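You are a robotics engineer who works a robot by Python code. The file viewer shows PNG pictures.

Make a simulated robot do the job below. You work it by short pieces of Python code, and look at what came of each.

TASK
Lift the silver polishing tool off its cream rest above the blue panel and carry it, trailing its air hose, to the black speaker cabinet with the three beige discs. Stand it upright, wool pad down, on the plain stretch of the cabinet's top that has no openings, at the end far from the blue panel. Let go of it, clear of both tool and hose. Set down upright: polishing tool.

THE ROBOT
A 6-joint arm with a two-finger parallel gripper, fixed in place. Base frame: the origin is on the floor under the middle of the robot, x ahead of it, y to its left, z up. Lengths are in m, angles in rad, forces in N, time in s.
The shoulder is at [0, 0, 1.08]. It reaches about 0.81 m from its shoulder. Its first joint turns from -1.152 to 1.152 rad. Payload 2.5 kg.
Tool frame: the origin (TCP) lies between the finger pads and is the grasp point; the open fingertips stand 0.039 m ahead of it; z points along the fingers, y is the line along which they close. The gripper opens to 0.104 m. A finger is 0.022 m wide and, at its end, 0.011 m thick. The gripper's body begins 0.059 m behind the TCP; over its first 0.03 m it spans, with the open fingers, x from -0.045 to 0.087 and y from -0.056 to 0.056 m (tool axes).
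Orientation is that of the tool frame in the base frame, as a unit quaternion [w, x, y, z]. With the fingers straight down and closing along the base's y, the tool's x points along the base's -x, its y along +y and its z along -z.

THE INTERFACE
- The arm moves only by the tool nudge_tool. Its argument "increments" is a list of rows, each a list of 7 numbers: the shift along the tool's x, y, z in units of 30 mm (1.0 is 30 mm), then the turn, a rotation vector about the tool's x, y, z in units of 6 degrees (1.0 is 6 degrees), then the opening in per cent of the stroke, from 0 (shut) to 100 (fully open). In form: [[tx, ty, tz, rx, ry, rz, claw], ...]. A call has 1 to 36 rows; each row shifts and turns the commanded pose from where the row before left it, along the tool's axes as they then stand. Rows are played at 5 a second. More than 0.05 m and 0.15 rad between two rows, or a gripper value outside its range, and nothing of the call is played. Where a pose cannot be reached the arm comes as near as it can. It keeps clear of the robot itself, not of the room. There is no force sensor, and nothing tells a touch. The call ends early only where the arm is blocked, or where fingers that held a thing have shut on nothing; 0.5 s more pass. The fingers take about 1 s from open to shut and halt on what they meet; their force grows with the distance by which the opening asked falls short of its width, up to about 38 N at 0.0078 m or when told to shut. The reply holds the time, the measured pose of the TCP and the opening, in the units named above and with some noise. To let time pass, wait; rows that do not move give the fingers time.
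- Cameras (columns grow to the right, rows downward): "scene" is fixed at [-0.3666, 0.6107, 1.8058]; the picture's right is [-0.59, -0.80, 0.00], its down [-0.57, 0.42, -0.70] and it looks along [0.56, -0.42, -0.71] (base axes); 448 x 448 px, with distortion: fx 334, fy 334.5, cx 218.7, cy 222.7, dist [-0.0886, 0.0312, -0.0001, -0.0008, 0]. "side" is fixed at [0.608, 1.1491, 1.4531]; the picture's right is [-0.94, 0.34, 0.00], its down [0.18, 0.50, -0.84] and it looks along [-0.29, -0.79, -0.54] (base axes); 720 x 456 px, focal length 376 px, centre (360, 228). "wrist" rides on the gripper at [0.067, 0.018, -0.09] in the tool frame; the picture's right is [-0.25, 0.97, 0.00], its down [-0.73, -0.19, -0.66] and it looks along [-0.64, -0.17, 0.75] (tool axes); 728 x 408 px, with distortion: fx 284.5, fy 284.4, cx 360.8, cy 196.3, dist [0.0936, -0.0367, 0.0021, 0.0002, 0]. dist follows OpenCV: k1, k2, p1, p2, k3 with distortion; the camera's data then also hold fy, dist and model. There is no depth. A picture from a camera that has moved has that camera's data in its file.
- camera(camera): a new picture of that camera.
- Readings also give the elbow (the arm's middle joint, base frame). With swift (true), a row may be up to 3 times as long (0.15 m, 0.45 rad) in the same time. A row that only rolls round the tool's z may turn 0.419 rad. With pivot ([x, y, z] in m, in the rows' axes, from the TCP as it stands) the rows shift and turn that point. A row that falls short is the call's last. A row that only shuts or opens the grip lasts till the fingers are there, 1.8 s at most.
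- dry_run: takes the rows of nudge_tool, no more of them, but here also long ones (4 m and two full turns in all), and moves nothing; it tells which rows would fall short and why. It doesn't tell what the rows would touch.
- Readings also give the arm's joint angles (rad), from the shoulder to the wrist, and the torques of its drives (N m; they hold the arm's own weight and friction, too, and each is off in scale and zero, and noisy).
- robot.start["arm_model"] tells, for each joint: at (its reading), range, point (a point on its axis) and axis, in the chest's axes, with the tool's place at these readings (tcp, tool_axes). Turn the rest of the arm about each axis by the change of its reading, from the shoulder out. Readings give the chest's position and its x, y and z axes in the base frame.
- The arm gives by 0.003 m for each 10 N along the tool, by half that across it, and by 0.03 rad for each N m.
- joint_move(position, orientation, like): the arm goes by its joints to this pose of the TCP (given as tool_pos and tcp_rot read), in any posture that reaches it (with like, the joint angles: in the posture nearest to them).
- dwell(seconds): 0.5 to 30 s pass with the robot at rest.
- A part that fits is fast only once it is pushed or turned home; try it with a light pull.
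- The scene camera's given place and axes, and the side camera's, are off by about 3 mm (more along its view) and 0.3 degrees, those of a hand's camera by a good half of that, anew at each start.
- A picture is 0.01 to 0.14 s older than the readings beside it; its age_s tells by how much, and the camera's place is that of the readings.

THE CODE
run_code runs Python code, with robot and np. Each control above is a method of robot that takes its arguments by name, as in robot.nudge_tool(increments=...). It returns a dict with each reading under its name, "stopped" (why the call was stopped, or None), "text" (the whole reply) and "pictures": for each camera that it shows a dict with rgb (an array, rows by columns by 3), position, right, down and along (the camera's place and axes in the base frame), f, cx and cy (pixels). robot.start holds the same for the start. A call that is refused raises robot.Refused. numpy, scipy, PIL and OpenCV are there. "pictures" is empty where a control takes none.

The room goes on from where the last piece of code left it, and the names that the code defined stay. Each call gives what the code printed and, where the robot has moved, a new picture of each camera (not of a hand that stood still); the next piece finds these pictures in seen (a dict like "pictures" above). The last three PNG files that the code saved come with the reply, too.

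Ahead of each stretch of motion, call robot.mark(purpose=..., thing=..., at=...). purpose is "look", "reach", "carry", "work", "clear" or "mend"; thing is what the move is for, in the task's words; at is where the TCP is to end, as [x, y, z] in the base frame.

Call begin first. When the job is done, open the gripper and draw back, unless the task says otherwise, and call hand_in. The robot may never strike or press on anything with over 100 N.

Request:
begin()

```text
The code runs in /workdir/runs/start0.
time_s: 0.0
tool_pos: [0.2814, 0.2398, 1.2438]
tcp_rot: [-0.001, 0.0, 1.0, 0.002]
opening: 0.104
joint angles: [-0.705, 0.237, 0.0, 1.218, -0.702, 2.077, 0.002]
joint torques: [0.12, -7.79, 0.28, -4.46, -0.11, 0.0, 0.03]
elbow: [0.0781, 0.0643, 1.3942]
chest position: [0.001, -0.0002, 1.0797]
chest axes: [[1.0, 0.0, 0.0], [0.0, 1.0, 0.0], [0.0, 0.0, 1.0]]
at 0 s; pictures: scene, wrist, side
```

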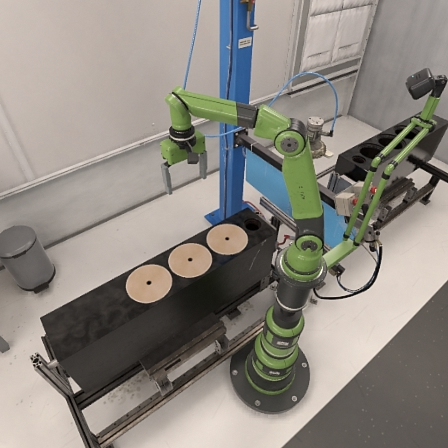

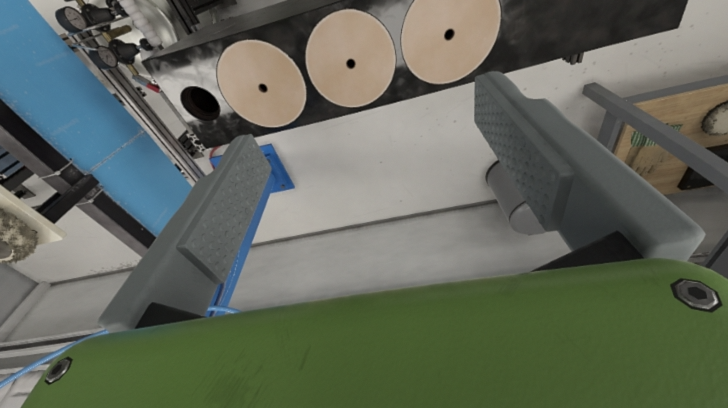

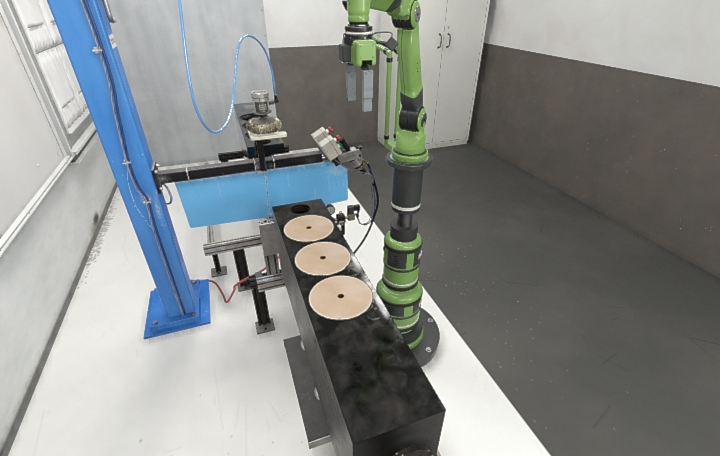

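```python
import cv2, json
from PIL import Image
s=robot.start
print(s.keys())
print(s['arm_model'])
for k,v in s['pictures'].items():
    print(k,{a:(b if a!='rgb' else b.shape) for a,b in v.items()})
def crop(p,x0,y0,x1,y1,sc,name):
    im=p['rgb'] if isinstance(p,dict) else p
    c=cv2.resize(im[y0:y1,x0:x1],None,fx=sc,fy=sc,interpolation=cv2.INTER_CUBIC)
    Image.fromarray(c).save(name)
P0=s['pictures']
crop(P0['side'],220,70,320,170,9,'a.png')
crop(P0['scene'],270,90,370,190,9,'b.png')
crop(P0['wrist'],0,140,160,330,5,'c.png')
```

```text
dict_keys(['stopped', 'text', 'time_s', 'tool_pos', 'tcp_rot', 'opening', 'joint angles', 'joint torques', 'elbow', 'chest position', 'chest axes', 'pictures', 'arm_model'])
{'at': [-0.70424, 0.23702, 0.0, 1.21894, -0.70127, 2.07729, 0.00105], 'range': [[-1.11701, 1.11701], [-1.46608, 2.05949], [0.0, 0.0], [0.03491, 2.56563], [-2.86234, 2.86234], [-2.86234, 2.86234], [-3.00197, 3.00197]], 'point': [[0.0, 0.0, -0.115], [0.0, 0.0, 0.0], [0.0177, 0.015, 0.0962], [0.0793, 0.0674, 0.3144], [0.1423, 0.1209, 0.3514], [0.2813, 0.239, 0.3725], [0.2813, 0.2392, 0.3085]], 'axis': [[0.0, 0.0, -1.0], [-0.6475, 0.7621, 0.0], [0.0, 0.0, 0.0], [-0.6475, 0.7621, 0.0], [0.7571, 0.6432, 0.1147], [-0.0009, 0.8674, -0.4976], [-0.001, 0.003, -1.0]], 'slides': [False, False, False, False, False, False, False], 'tcp': [0.2811, 0.2396, 0.164], 'tool_axes': [[-1.0, 0.0006, 0.001], [0.0006, 1.0, 0.003], [-0.001, 0.003, -1.0]]}
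scene {'position': array([-0.3666,  0.6107,  1.8058]), 'right': array([-0.595 , -0.8037,  0.    ]), 'down': array([-0.5718,  0.4233, -0.7027]), 'along': array([ 0.5648, -0.4181, -0.7115]), 'f': 334.0, 'cx': 218.7, 'cy': 222.7, 'fy': 334.5, 'dist': array([-0.0886,  0.0312, -0.0001, -0.0008,  0.    ]), 'model': 'radial', 'age_s': 0.113, 'rgb': (448, 448, 3)}
wrist {'position': array([0.2136, 0.257 , 1.3329]), 'right': array([0.2541, 0.9671, 0.0027]), 'down': array([ 0.73  , -0.1936,  0.6554]), 'along': array([ 0.6344, -0.1646, -0.7553]), 'f': 284.5, 'cx': 360.8, 'cy': 196.3, 'fy': 284.4, 'dist': array([ 0.0936, -0.0367,  0.0021,  0.0002,  0.    ]), 'model': 'radial', 'age_s': 0.106, 'rgb': (408, 728, 3)}
side {'position': array([0.608 , 1.1491, 1.4531]), 'right': array([-0.9398,  0.3418,  0.    ]), 'down': array([ 0.1832,  0.5037, -0.8442]), 'along': array([-0.2886, -0.7934, -0.536 ]), 'f': 376.0, 'cx': 360.0, 'cy': 228.0, 'age_s': 0.106, 'rgb': (456, 720, 3)}
at 0 s; pictures: a.png, b.png, c.png
```

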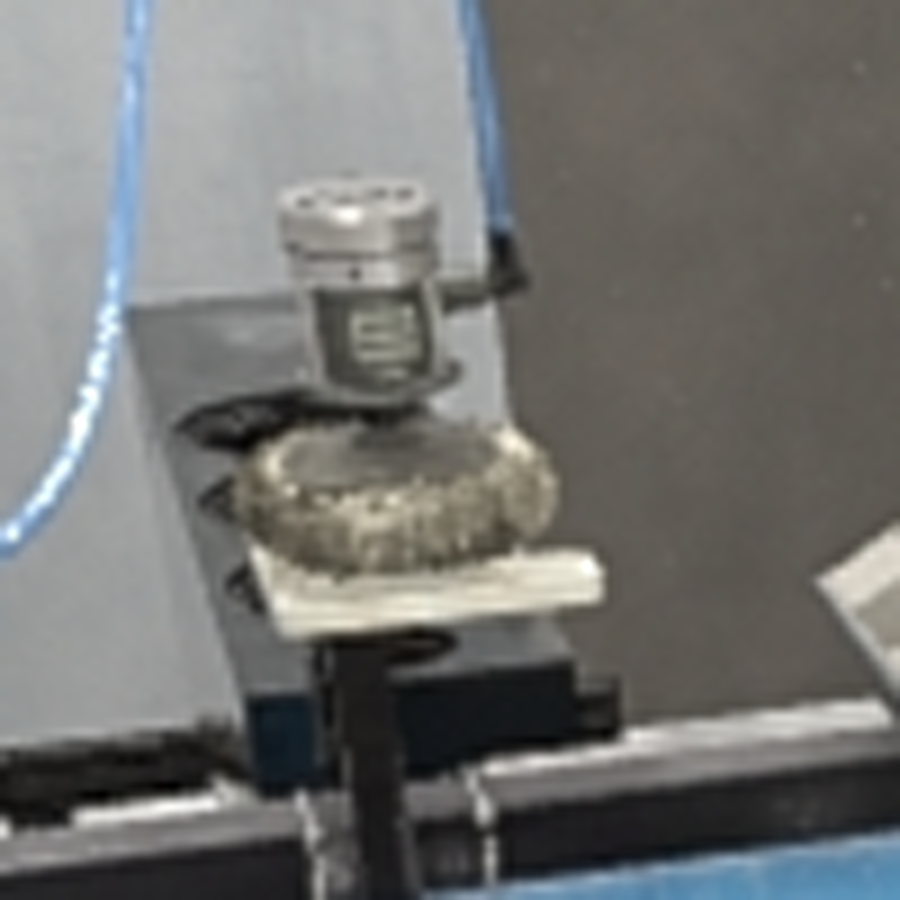

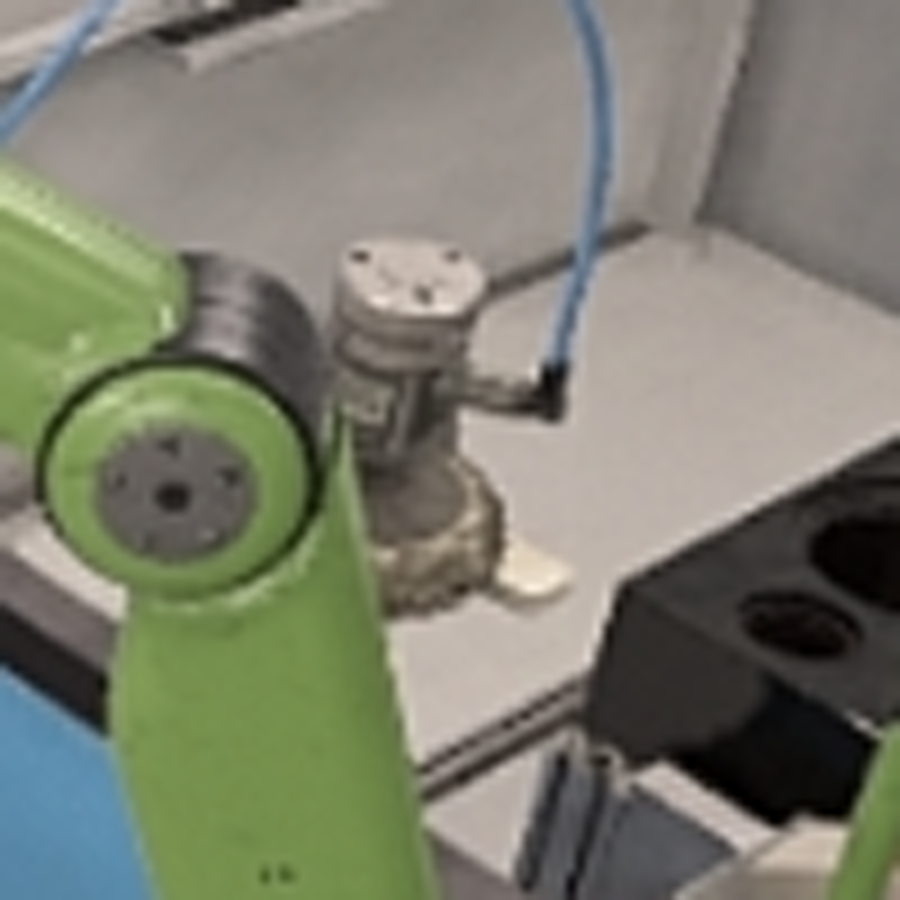

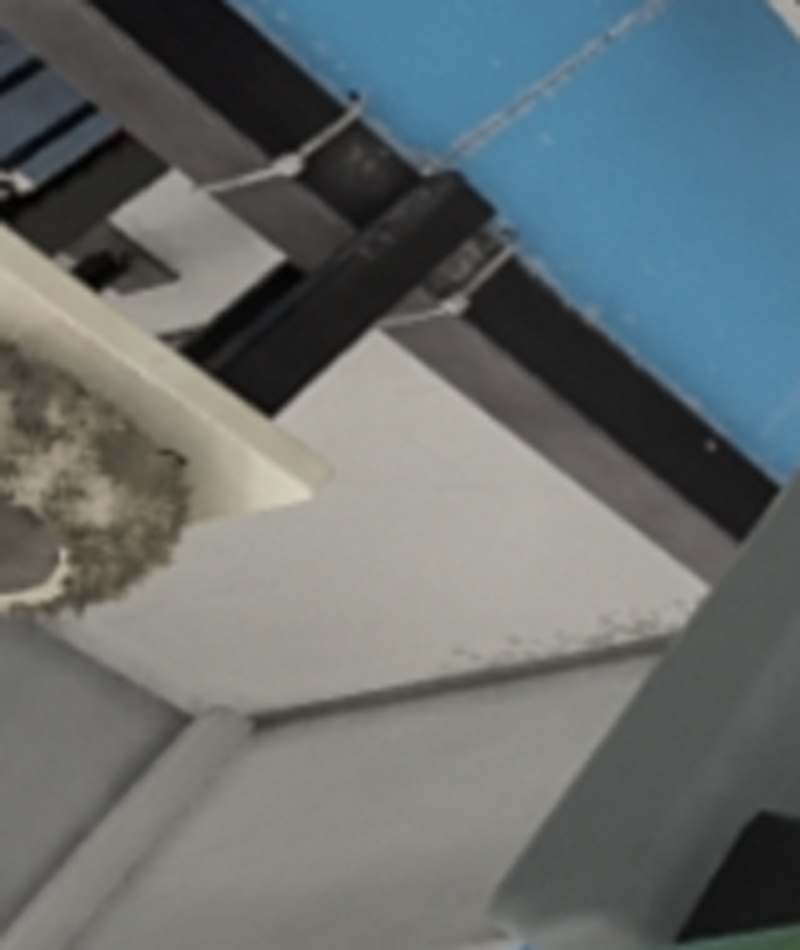

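```python
def K(p): return np.array([[p['f'],0,p['cx']],[0,p.get('fy',p['f']),p['cy']],[0,0,1.]])
def D(p): return np.array(p.get('dist',np.zeros(5)),float)
def Rc(p): return np.array([p['right'],p['down'],p['along']],float)
def ray(p,u,v):
    n=cv2.undistortPointsIter(np.array([[[u,v]]],float),K(p),D(p),None,None,(cv2.TERM_CRITERIA_COUNT|cv2.TERM_CRITERIA_EPS,100,1e-9))[0,0]
    d=Rc(p).T@np.array([n[0],n[1],1]); return np.array(p['position'],float),d/np.linalg.norm(d)
def proj(p,X):
    X=np.atleast_2d(np.array(X,float)); c=(X-p['position'])@Rc(p).T
    return cv2.projectPoints(c,np.zeros(3),np.zeros(3),K(p),D(p))[0][:,0]
def tri(*obs):
    A=np.zeros((3,3));b=np.zeros(3);rs=[ray(*o) for o in obs]
    for o,d in rs:
        M=np.eye(3)-np.outer(d,d);A+=M;b+=M@o
    X=np.linalg.solve(A,b)
    return X.round(4),[round(float(np.linalg.norm(np.cross(X-o,d))),4) for o,d in rs]
def onz(p,u,v,z):
    o,d=ray(p,u,v);return (o+d*(z-o[2])/d[2]).round(4)
def avg(cam,n=6):
    ps=[robot.camera(camera=cam)['pictures'][cam] for i in range(n)]
    p=dict(ps[-1]);p['rgb']=np.mean([q['rgb'].astype(float) for q in ps],0).round().astype(np.uint8);return p
A0={c:avg(c) for c in ['scene','side','wrist']}
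sc,sd,wr=A0['scene'],A0['side'],A0['wrist']
def c2(x0,y0,s,u,v): return (x0+(u+.5)/s-.5,y0+(v+.5)/s-.5)
print('top',tri((sd,*c2(220,70,9,358,196)),(sc,*c2(270,90,9,413,277))))
print('elbow',tri((sd,*c2(220,70,9,510,280)),(sc,*c2(270,90,9,550,403))))
crop(sc,20,180,300,420,4,'a.png')
crop(sd,240,180,480,456,4,'b.png')
crop(wr,120,0,728,180,2.4,'c.png')
```

```text
top (array([ 0.4471, -0.5174,  1.0969]), [0.0015, 0.0015])
elbow (array([ 0.3782, -0.5547,  1.0463]), [0.0032, 0.0032])
at 0 s; pictures: a.png, b.png, c.png
```

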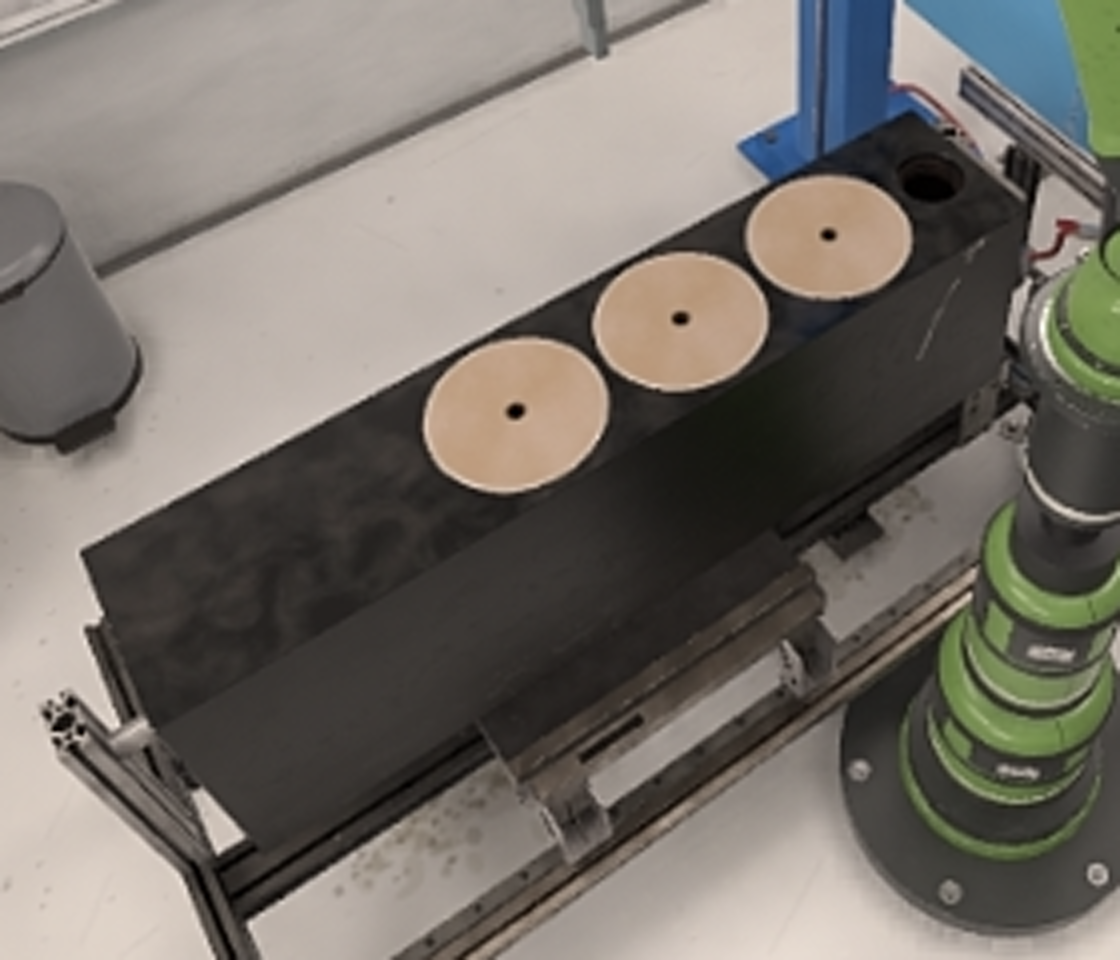

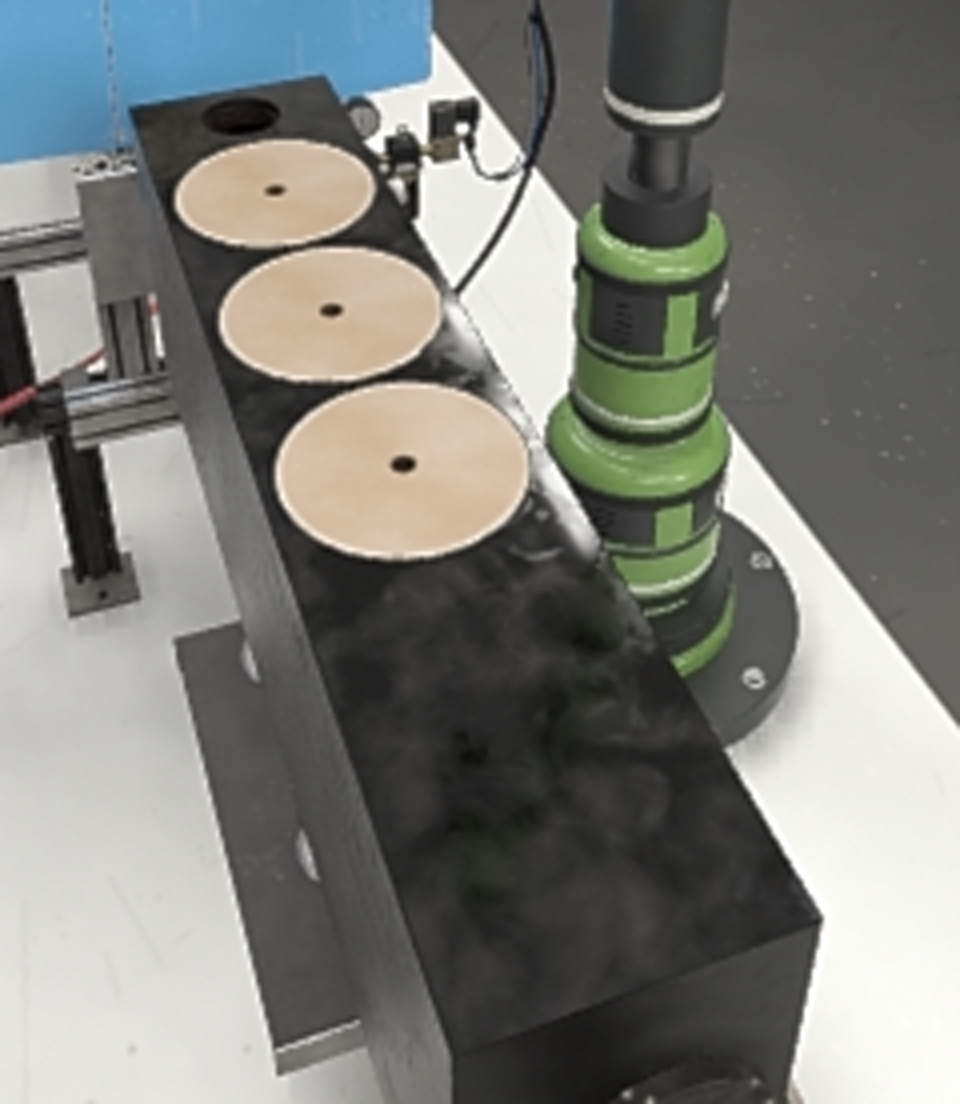

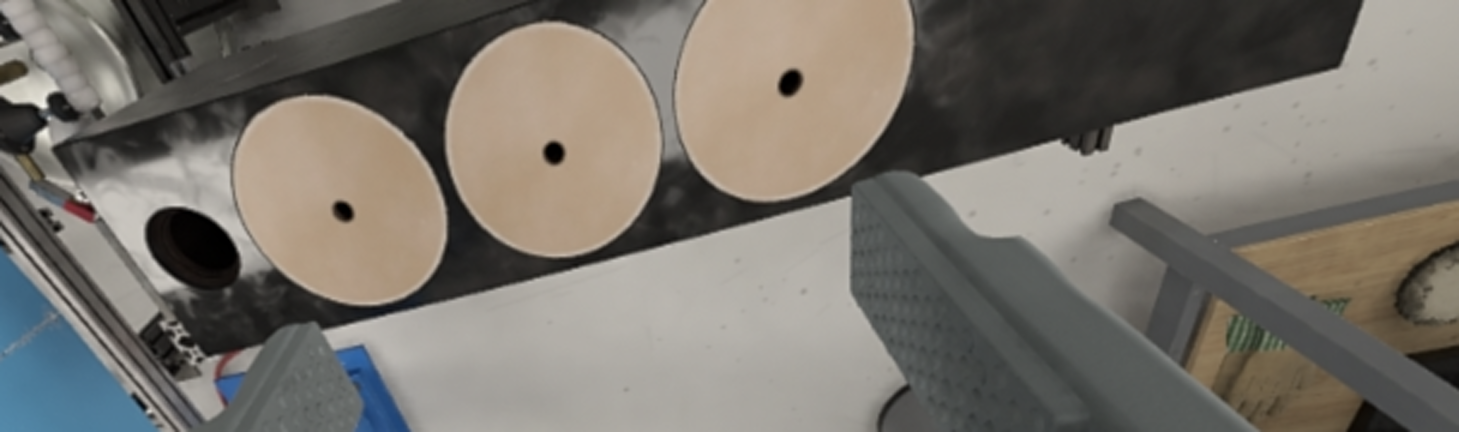

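```python
S=lambda u,v:(sc,*c2(20,180,4,u,v)); T=lambda u,v:(sd,*c2(240,180,4,u,v)); W=lambda u,v:(wr,*c2(120,0,2.4,u,v))
print('d1',tri(S(829,235),T(275,190),W(343,211)))
print('d2',tri(S(681,318),T(331,310),W(554,152)))
print('d3',tri(S(516,411),T(403,464),W(790,82)))
print('c far +x',tri(S(81,552),T(455,1055),W(1340,66)))
print('c far -x',tri(S(157,728),T(821,918)))
print('c near +x',tri(S(912,109),T(131,107)))
print('c near -x',tri(S(1026,205),T(325,75),W(55,146)))
print('rest corner',tri((sd,*c2(220,70,9,280,615)),(wr,*c2(0,140,5,312,494))))
crop(sd,140,0,400,230,4,'a.png')
crop(sc,150,0,400,250,4,'b.png')
crop(sd,235,80,295,150,14,'c.png')
```

```text
d1 (array([0.3871, 0.0041, 0.7267]), [0.0046, 0.0032, 0.0073])
d2 (array([0.3867, 0.1953, 0.7258]), [0.0049, 0.0031, 0.0074])
d3 (array([0.3866, 0.3863, 0.7246]), [0.005, 0.0026, 0.007])
c far +x (array([0.486 , 0.7842, 0.7225]), [0.004, 0.0026, 0.0057])
c far -x (array([0.2888, 0.7822, 0.7233]), [0.0003, 0.0003])
c near +x (array([ 0.4896, -0.1941,  0.7288]), [0.0016, 0.0016])
c near -x (array([ 0.2875, -0.1915,  0.7309]), [0.006, 0.0044, 0.0087])
rest corner (array([ 0.5131, -0.456 ,  0.9223]), [0.0025, 0.0025])
at 0 s; pictures: a.png, b.png, c.png
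```

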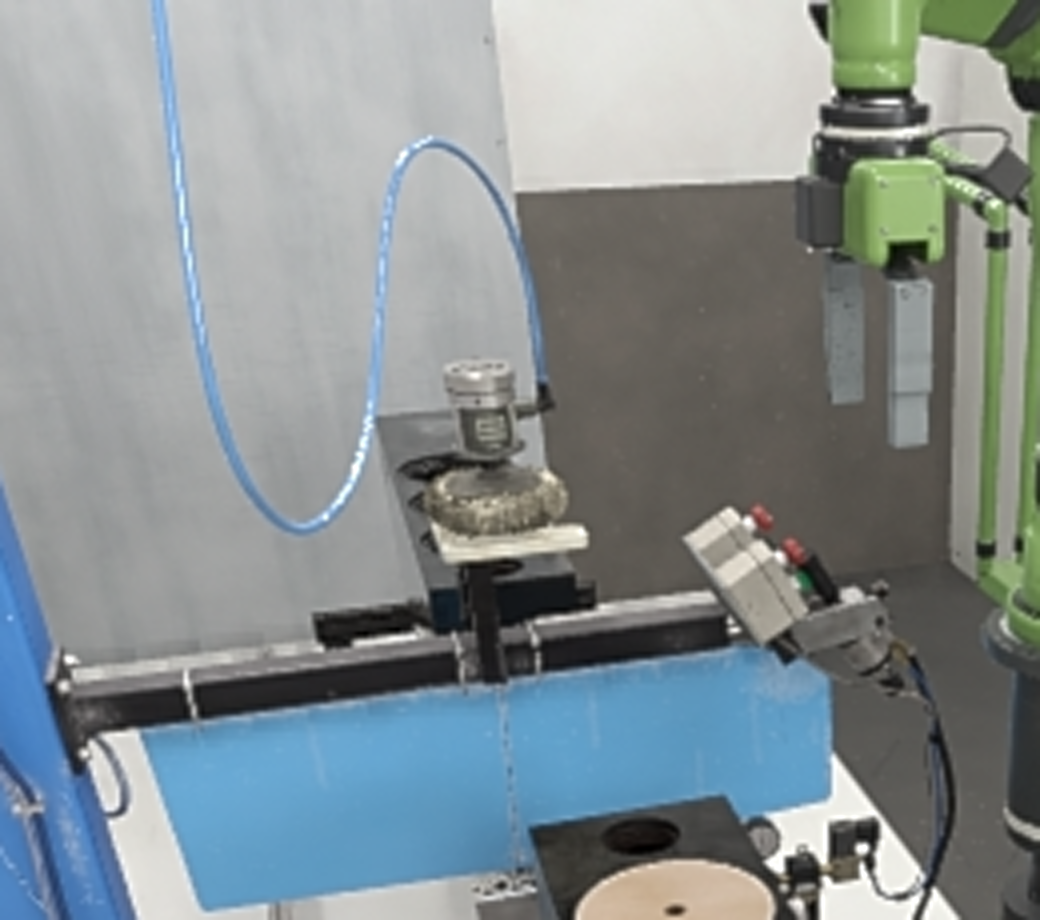

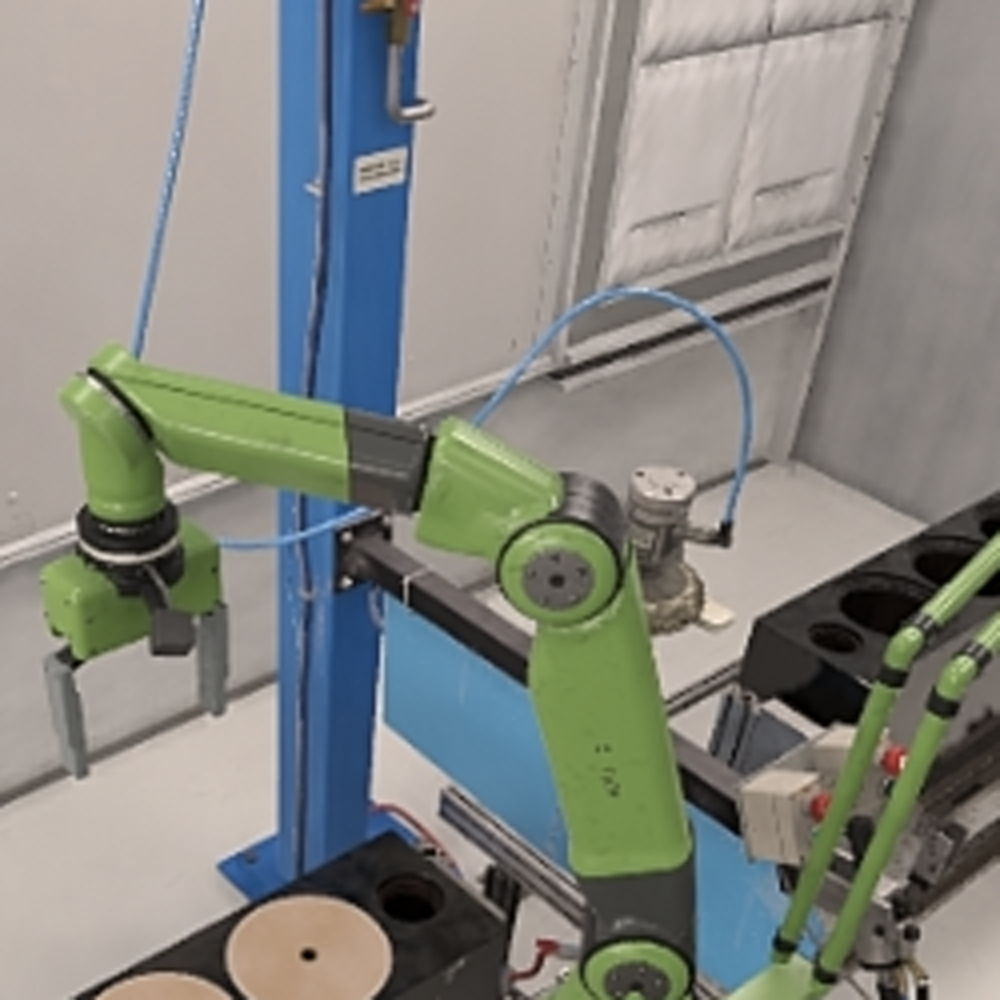

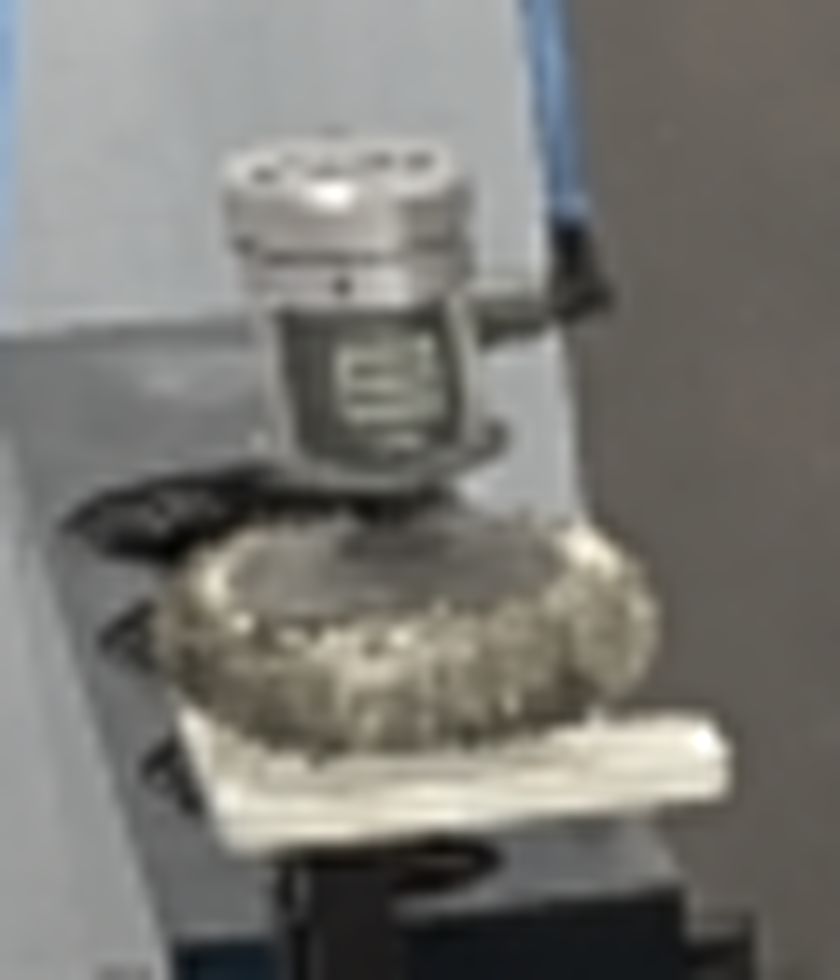

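```python
from scipy.spatial.transform import Rotation as Ro, Slerp
from scipy.optimize import least_squares
from scipy.interpolate import CubicSpline
hs=[(544,385),(538,320),(525,255),(503,200),(470,160),(435,142),(405,155),(390,200),(383,270),(377,350),(368,430),(350,490),(325,520),(298,528),(265,510),(230,455),(205,370),(188,270),(172,140),(158,0)]
hc=[(730,520),(742,470),(748,415),(738,360),(705,318),(660,295),(620,292),(570,315),(525,362),(480,420),(420,480),(360,513),(300,537),(250,546),(215,543),(160,510),(130,440),(138,350),(155,260),(178,140),(200,0)]
def dens(pts,n):
    pts=np.array(pts,float);t=np.r_[0,np.cumsum(np.linalg.norm(np.diff(pts,axis=0),axis=1))];return CubicSpline(t,pts)(np.linspace(0,t[-1],n))
HC=dens(hc,300)
for u,v in hs:
    r=[tri((sd,*c2(140,0,4,u,v)),(sc,*c2(150,0,4,a,b))) for a,b in HC]
    e=np.array([x[1][0] for x in r])
    idx=[i for i in range(len(e)) if e[i]<0.008 and e[i]==e[max(0,i-8):i+9].min()]
    print((u,v),[(i,r[i][0].round(3).tolist(),e[i]) for i in idx])
am=s['arm_model']
def fk(q,full=False):
    R=np.eye(3);t=np.zeros(3);pts=[]
    for i in range(7):
        a=np.array(am['axis'][i]);p=np.array(am['point'][i]);pts.append(R@p+t+[0,0,1.08])
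        if np.linalg.norm(a)<.5: continue
        Ri=Ro.from_rotvec(a/np.linalg.norm(a)*(q[i]-am['at'][i])).as_matrix()
        t=t+R@(p-Ri@p);R=R@Ri
    P=R@np.array(am['tcp'])+t+[0,0,1.08];M=R@Ro.from_matrix(np.array(am['tool_axes']).T).as_matrix()
    return (P,M,pts) if full else (P,M)
J=[0,1,3,4,5,6];rg=np.array(am['range'])
def ik(P,M,q0):
    def f(x):
        q=np.zeros(7);q[J]=x;p,m=fk(q);return np.r_[p-P,.2*Ro.from_matrix(m@M.T).as_rotvec()]
    r=least_squares(f,np.clip(np.array(q0)[J],rg[J,0]+1e-4,rg[J,1]-1e-4),bounds=(rg[J,0],rg[J,1]));q=np.zeros(7);q[J]=r.x;return q,np.linalg.norm(r.fun)
def ori(az,pitch):
    a,t=np.radians([az,pitch]);z=np.array([np.cos(a)*np.cos(t),np.sin(a)*np.cos(t),-np.sin(t)]);y=np.array([-np.sin(a),np.cos(a),0]);return np.c_[np.cross(y,z),y,z]
q0=np.array(s['joint angles'])
for th in (35,40,45,50,55):
    for P,az in (([.447,-.517,1.078],-49),([.447,-.517,1.13],-49),([.387,.60,.88],57),([.387,.625,.88],58)):
        q,e=ik(np.array(P),ori(az,th),[-np.radians(az),1,0,.7,-.2,.8,0]);print(th,P,q.round(2),round(e,4))
```

```text
(544, 385) [(0, [0.378, -0.558, 1.067], np.float64(0.0044)), (164, [0.457, 0.022, 1.199], np.float64(0.0039)), (165, [0.458, 0.026, 1.2], np.float64(0.0039))]
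(538, 320) [(10, [0.376, -0.55, 1.13], np.float64(0.0007)), (134, [0.436, -0.106, 1.215], np.float64(0.0002)), (185, [0.466, 0.106, 1.256], np.float64(0.0006))]
(525, 255) [(23, [0.382, -0.546, 1.196], np.float64(0.0001)), (113, [0.43, -0.187, 1.25], np.float64(0.0005)), (196, [0.472, 0.125, 1.298], np.float64(0.0005))]
(503, 200) [(35, [0.399, -0.532, 1.25], np.float64(0.0008)), (98, [0.436, -0.241, 1.285], np.float64(0.0007)), (205, [0.481, 0.125, 1.329], np.float64(0.0003))]
(470, 160) [(46, [0.429, -0.506, 1.288], np.float64(0.0005)), (85, [0.451, -0.3, 1.309], np.float64(0.0002)), (213, [0.496, 0.112, 1.35], np.float64(0.0002))]
(435, 142) [(57, [0.462, -0.472, 1.308], np.float64(0.0001)), (74, [0.472, -0.372, 1.318], np.float64(0.0002)), (218, [0.514, 0.097, 1.359], np.float64(0.0001))]
(405, 155) [(59, [0.49, -0.493, 1.297], np.float64(0.0003)), (73, [0.496, -0.406, 1.305], np.float64(0.0002)), (218, [0.531, 0.087, 1.351], np.float64(0.0008))]
(390, 200) [(47, [0.503, -0.603, 1.245], np.float64(0.0006)), (84, [0.517, -0.377, 1.272], np.float64(0.0001)), (213, [0.544, 0.084, 1.326], np.float64(0.0008))]
(383, 270) [(35, [0.517, -0.707, 1.165], np.float64(0.001)), (98, [0.534, -0.346, 1.221], np.float64(0.0008)), (99, [0.534, -0.342, 1.22], np.float64(0.0008)), (205, [0.555, 0.082, 1.287], np.float64(0.0003))]
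(377, 350) [(22, [0.534, -0.782, 1.066], np.float64(0.0005)), (114, [0.553, -0.306, 1.162], np.float64(0.0007)), (195, [0.567, 0.069, 1.236], np.float64(0.0001))]
(368, 430) [(10, [0.559, -0.837, 0.963], np.float64(0.0001)), (134, [0.574, -0.229, 1.113], np.float64(0.0002)), (184, [0.58, 0.033, 1.177], np.float64(0.0005))]
(350, 490) [(2, [0.592, -0.89, 0.877], np.float64(0.0003)), (155, [0.598, -0.131, 1.092], np.float64(0.0001)), (173, [0.599, -0.029, 1.12], np.float64(0.0001))]
(325, 520) [(0, [0.63, -0.951, 0.824], np.float64(0.0003)), (164, [0.622, -0.096, 1.081], np.float64(0.0014)), (165, [0.622, -0.09, 1.083], np.float64(0.0014))]
(298, 528) [(1, [0.667, -1.006, 0.799], np.float64(0.0015)), (157, [0.644, -0.154, 1.058], np.float64(0.0001)), (171, [0.642, -0.069, 1.084], np.float64(0.0001))]
(265, 510) [(8, [0.707, -1.07, 0.811], np.float64(0.0007)), (139, [0.672, -0.286, 1.038], np.float64(0.0004)), (182, [0.66, -0.024, 1.114], np.float64(0.0003))]
(230, 455) [(20, [0.737, -1.102, 0.881], np.float64(0.0006)), (118, [0.698, -0.432, 1.05], np.float64(0.0006)), (193, [0.673, 0.003, 1.161], np.float64(0.0003))]
(205, 370) [(35, [0.739, -1.038, 1.005], np.float64(0.0004)), (98, [0.709, -0.531, 1.109], np.float64(0.0003)), (205, [0.676, 0.013, 1.22], np.float64(0.0005))]
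(188, 270) [(60, [0.718, -0.776, 1.165], np.float64(0.0002)), (72, [0.711, -0.666, 1.181], np.float64(0.0003)), (219, [0.673, 0.003, 1.282], np.float64(0.0004))]
(172, 140) [(237, [0.666, -0.015, 1.356], np.float64(0.0003))]
(158, 0) [(257, [0.657, -0.033, 1.432], np.float64(0.0006))]
35 [0.447, -0.517, 1.078] [ 0.86  0.81  0.    1.21 -0.03  0.19 -0.07] 0.0
35 [0.447, -0.517, 1.13] [ 0.86  0.76  0.    1.11 -0.08  0.37 -0.1 ] 0.0
35 [0.387, 0.6, 0.88] [-1.    1.25  0.    1.04  0.06 -0.13  0.  ] 0.0
35 [0.387, 0.625, 0.88] [-1.02  1.33  0.    0.85 -1.    0.01  1.  ] 0.0
40 [0.447, -0.517, 1.078] [ 0.86  0.83  0.    1.11 -0.09  0.39 -0.11] 0.0
40 [0.447, -0.517, 1.13] [ 0.86  0.79  0.    0.99 -0.14  0.57 -0.15] 0.0
40 [0.387, 0.6, 0.88] [-1.    1.26  0.    0.96 -0.08  0.06  0.05] 0.0
40 [0.387, 0.625, 0.88] [-1.02  1.35  0.    0.75 -0.07  0.2  -0.02] 0.0
45 [0.447, -0.517, 1.078] [ 0.86  0.86  0.    0.98 -0.15  0.59 -0.16] 0.0
45 [0.447, -0.517, 1.13] [ 0.86  0.84  0.    0.83 -0.2   0.79 -0.21] 0.0
45 [0.387, 0.6, 0.88] [-1.    1.28  0.    0.86 -0.08  0.25 -0.05] 0.0
45 [0.387, 0.625, 0.88] [-1.02  1.39  0.    0.59 -0.12  0.43 -0.09] 0.0
50 [0.447, -0.517, 1.078] [ 0.86  0.92  0.    0.83 -0.21  0.81 -0.22] 0.0
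50 [0.447, -0.517, 1.13] [ 0.86  0.93  0.    0.62 -0.28  1.05 -0.28] 0.0
50 [0.387, 0.6, 0.88] [-1.    1.32  0.    0.72 -0.13  0.47 -0.11] 0.0
50 [0.387, 0.625, 0.88] [-1.02  1.54  0.    0.22 -0.21  0.8  -0.2 ] 0.0
55 [0.447, -0.517, 1.078] [ 0.86  1.    0.    0.62 -0.28  1.07 -0.29] 0.0
55 [0.447, -0.517, 1.13] [ 0.86  1.12  0.    0.18 -0.42  1.45 -0.42] 0.0021
55 [0.387, 0.6, 0.88] [-1.    1.4   0.    0.5  -0.2   0.74 -0.19] 0.0
55 [0.387, 0.625, 0.88] [-1.02  1.54  0.    0.18 -0.24  0.9  -0.23] 0.0106
at 0 s; pictures: none, as the robot has not moved
```

```python
def q2m(q): return Ro.from_quat([q[1],q[2],q[3],q[0]]).as_matrix()
r=robot.camera(camera='side');print(r['text'])
def rows_from(poses,P,M,claw):
    rows=[]
    for i,(p,m) in enumerate(poses):
        d=M.T@(p-P)/.03;w=np.degrees(Ro.from_matrix(M.T@m).as_rotvec())/6
        rows.append([*map(float,d),*map(float,w),float(claw[i] if np.ndim(claw) else claw)]);P,M=p,m
    return rows
def stat(rows):
    a=np.array(rows);print('n',len(a),'max step',(np.linalg.norm(a[:,:3],axis=1)*.03).max().round(4),'max turn',np.radians(np.linalg.norm(a[:,3:6],axis=1)*6).max().round(3))
def ease(n,ramp=.25):
    t=(np.arange(n)+.5)/n;v=np.minimum(1,np.minimum(t,1-t)/ramp);v=np.sin(v*np.pi/2);return np.cumsum(v)/v.sum()
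def bez(C,n,ramp=.25):
    from scipy.special import comb
    C=np.array(C,float);k=len(C)-1;t=np.linspace(0,1,500)[:,None]
    B=sum(comb(k,i)*t**i*(1-t)**(k-i)*C[i] for i in range(k+1));L=np.r_[0,np.cumsum(np.linalg.norm(np.diff(B,axis=0),axis=1))]
    e=ease(n,ramp);return np.array([np.interp(e*L[-1],L,B[:,j]) for j in range(3)]).T,e
hose=dens([[.378,-.555,1.05],[.376,-.55,1.13],[.382,-.546,1.196],[.399,-.532,1.25],[.429,-.506,1.288],[.462,-.472,1.308],[.496,-.42,1.305],[.517,-.377,1.272],[.534,-.346,1.22],[.553,-.306,1.162],[.574,-.229,1.113],[.598,-.131,1.092],[.642,-.069,1.084],[.673,.003,1.161],[.673,.003,1.282],[.657,-.033,1.432]],200)
CP=np.array(s['tool_pos']);CM=ori(0,90)
G=np.array([.447,-.517,1.078]);AZ=-50;TH=45
u=np.array([np.cos(np.radians(AZ)),np.sin(np.radians(AZ)),0])
PRE=G-.105*u+[0,0,.065]
pts,e=bez([CP,[.38,0,1.24],PRE-.22*u+[0,0,.07],PRE],24)
poses=[(p,ori(AZ*k,90+(TH-90)*k)) for p,k in zip(pts,e)]
q=q0
for p,m in poses:
    q,er=ik(p,m,q);_,_,jp=fk(q,True)
    g=[p+m@np.array(x) for x in ([0,.063,.039],[0,-.063,.039],[-.045,.06,-.06],[-.045,-.06,-.06])]+[jp[5]]
    print(p.round(3),q.round(2),round(er,4),min(np.linalg.norm(hose-x,axis=1).min() for x in g).round(3))
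rows=rows_from(poses,CP,CM,100);stat(rows)
print(robot.dry_run(increments=rows)['text'])
print('box button',tri((sd,*c2(140,0,4,762,517)),(sc,*c2(150,0,4,895,760))),tri((sd,*c2(140,0,4,795,550)),(sc,*c2(150,0,4,822,806))))
```

```text
taken
[0.283 0.235 1.244] [-0.7   0.23  0.    1.23 -0.7   2.07  0.  ] 0.0 0.387
[0.288 0.223 1.243] [-0.67  0.21  0.    1.26 -0.69  2.04  0.01] 0.0 0.378
[0.295 0.202 1.243] [-0.62  0.17  0.    1.31 -0.68  1.99  0.01] 0.0 0.366
[0.303 0.174 1.242] [-0.55  0.13  0.    1.37 -0.67  1.92  0.01] 0.0 0.353
[0.309 0.142 1.241] [-0.47  0.08  0.    1.44 -0.65  1.85  0.01] 0.0 0.341
[0.314 0.107 1.239] [-0.38  0.03  0.    1.51 -0.63  1.78 -0.  ] 0.0 0.334
[0.318 0.071 1.237] [-0.28 -0.02  0.    1.58 -0.61  1.7  -0.02] 0.0 0.333
[0.319 0.035 1.235] [-0.17 -0.06  0.    1.64 -0.58  1.62 -0.04] 0.0 0.32
[ 3.190e-01 -1.000e-03  1.232e+00] [-0.06 -0.1   0.    1.69 -0.55  1.54 -0.07] 0.0 0.308
[ 0.318 -0.036  1.229] [ 0.06 -0.12  0.    1.73 -0.51  1.46 -0.11] 0.0 0.299
[ 0.317 -0.072  1.225] [ 0.18 -0.13  0.    1.77 -0.47  1.37 -0.15] 0.0 0.285
[ 0.315 -0.108  1.221] [ 0.3  -0.14  0.    1.8  -0.42  1.28 -0.2 ] 0.0 0.267
[ 0.314 -0.143  1.216] [ 0.41 -0.12  0.    1.82 -0.36  1.19 -0.25] 0.0 0.252
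[ 0.312 -0.179  1.21 ] [ 0.52 -0.1   0.    1.83 -0.3   1.1  -0.29] 0.0 0.239
[ 0.312 -0.214  1.204] [ 0.61 -0.06  0.    1.83 -0.24  1.01 -0.32] 0.0 0.227
[ 0.314 -0.249  1.197] [ 0.69 -0.01  0.    1.82 -0.18  0.92 -0.35] 0.0 0.209
[ 0.317 -0.284  1.19 ] [ 0.76  0.05  0.    1.8  -0.13  0.83 -0.36] 0.0 0.189
[ 0.323 -0.319  1.182] [ 0.81  0.12  0.    1.76 -0.09  0.74 -0.36] 0.0 0.172
[ 0.332 -0.352  1.172] [ 0.84  0.19  0.    1.71 -0.06  0.66 -0.33] 0.0 0.152
[ 0.344 -0.381  1.163] [ 0.85  0.27  0.    1.65 -0.06  0.59 -0.28] 0.0 0.121
[ 0.357 -0.405  1.155] [ 0.86  0.35  0.    1.59 -0.08  0.53 -0.21] 0.0 0.095
[ 0.369 -0.423  1.149] [ 0.85  0.41  0.    1.54 -0.12  0.5  -0.14] 0.0 0.075
[ 0.377 -0.433  1.144] [ 0.85  0.44  0.    1.5  -0.15  0.48 -0.08] 0.0 0.063
[ 0.38  -0.437  1.143] [ 0.85  0.46  0.    1.49 -0.16  0.47 -0.07] 0.0 0.059
n 24 max step 0.0359 max turn 0.06
every row is in reach
box button (array([ 0.1264, -0.605 ,  0.8777]), [0.0015, 0.0015]) (array([ 0.126 , -0.4712,  0.8796]), [0.0021, 0.0021])
at 0 s; pictures: scene, wrist, side
```

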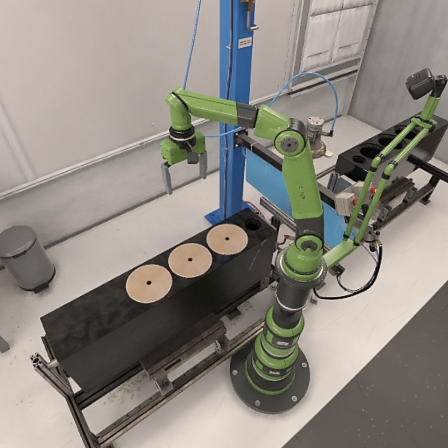

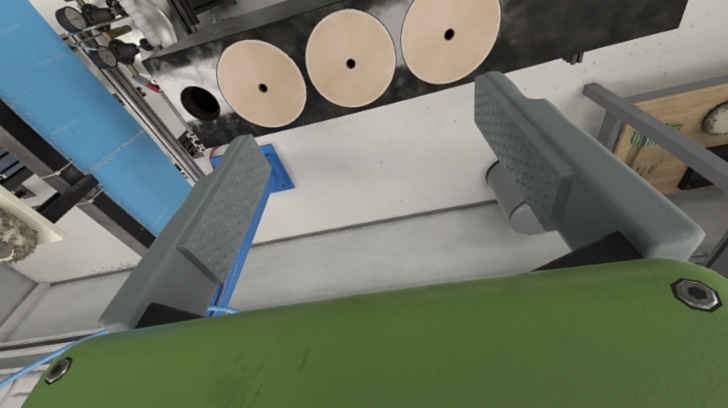

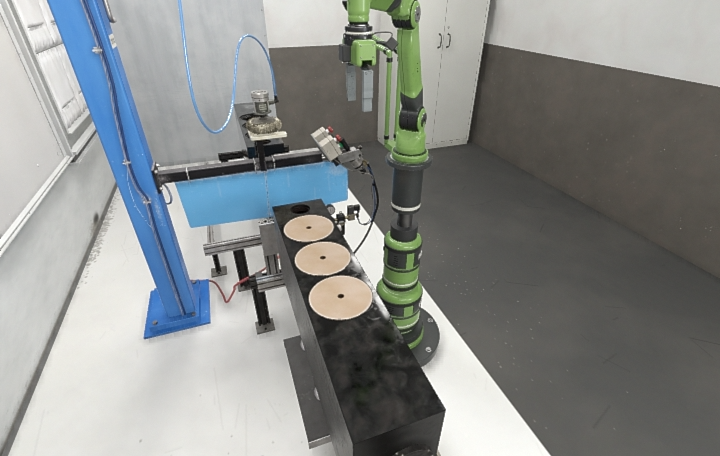

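```python
pts,e=bez([CP,[.47,0.02,1.24],PRE-.17*u+[0.02,0.02,.06],PRE],22)
poses=[(p,ori(AZ*k,90+(TH-90)*k)) for p,k in zip(pts,e)]
def go(poses,claw):
    global CP,CM,last
    rows=rows_from(poses,CP,CM,claw);stat(rows)
    last=robot.nudge_tool(increments=rows);CP,CM=poses[-1]
    print(last['text']);print('err',(np.array(last['tool_pos'])-CP).round(4),np.degrees(Ro.from_matrix(q2m(last['tcp_rot'])@CM.T).as_rotvec()).round(2))
    return last
d=robot.dry_run(increments=rows_from(poses,CP,CM,100))['text'];print(d)
if 'every row is in reach' in d:
    robot.mark(purpose='reach',thing='polishing tool',at=PRE.tolist())
    go(poses,100)
```

```text
every row is in reach
n 22 max step 0.0395 max turn 0.065
time_s: 4.9
tool_pos: [0.3776, -0.4368, 1.1424]
tcp_rot: [0.347, 0.392, 0.837, -0.161]
opening: 0.104
joint angles: [0.853, 0.454, 0.0, 1.497, -0.154, 0.471, -0.07]
joint torques: [-0.3, -10.13, 0.01, -5.28, -0.23, -0.75, 0.11]
elbow: [0.1119, -0.1292, 1.3677]
joints allow a turn about the tool's z of: [2.967, -2.967]
chest position: [0.001, -0.0002, 1.0797]
chest axes: [[1.0, 0.0, 0.0], [0.0, 1.0, 0.0], [0.0, 0.0, 1.0]]
err [-0.0019 -0.0002 -0.0006] [ 0.12 -0.09 -0.13]
at 5 s; pictures: scene, wrist, side
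```

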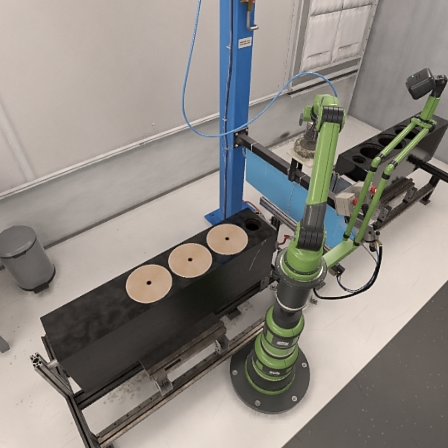

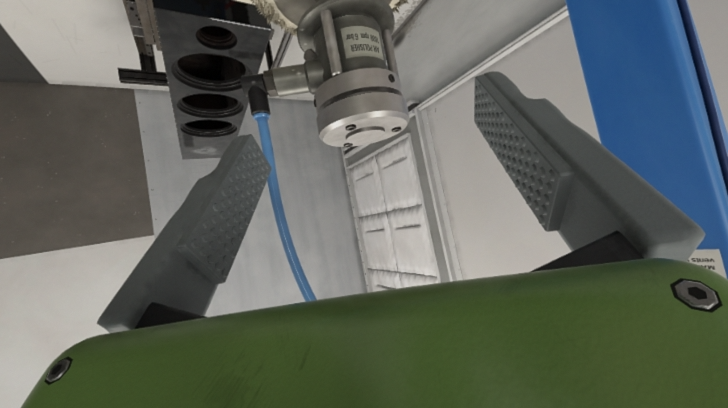

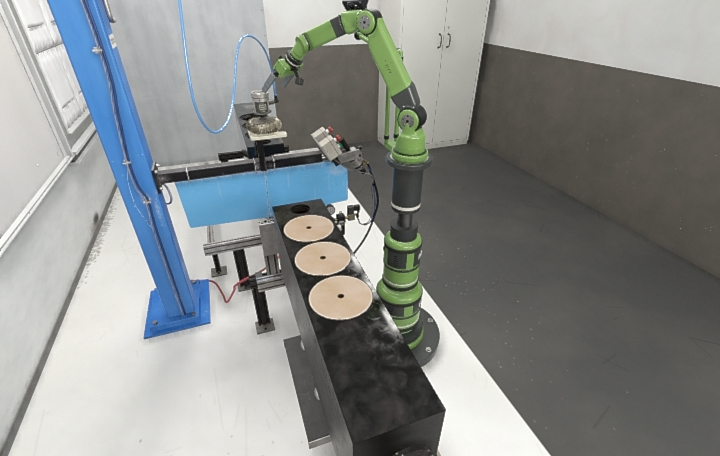

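```python
A1={c:avg(c) for c in ['scene','side','wrist']}
w1=A1['wrist'];print({a:b for a,b in w1.items() if a!='rgb'})
print(proj(w1,[[.447,-.517,1.097],[.378,-.555,1.046]]))
crop(w1,230,0,440,170,5,'a.png')
crop(A1['side'],230,40,330,150,9,'b.png')
crop(A1['scene'],270,80,370,180,9,'c.png')
```

```text
{'position': array([ 0.32  , -0.3408,  1.1587]), 'right': array([0.8556, 0.4844, 0.1828]), 'down': array([-0.116 , -0.1646,  0.9795]), 'along': array([ 0.5045, -0.8593, -0.0847]), 'f': 284.5, 'cx': 360.8, 'cy': 196.3, 'fy': 284.4, 'dist': array([ 0.0936, -0.0367,  0.0021,  0.0002,  0.    ]), 'model': 'radial', 'age_s': 0.085}
[[376.3646511  136.63614502]
 [263.57721218  89.97796291]]
at 5 s; pictures: a.png, b.png, c.png
```

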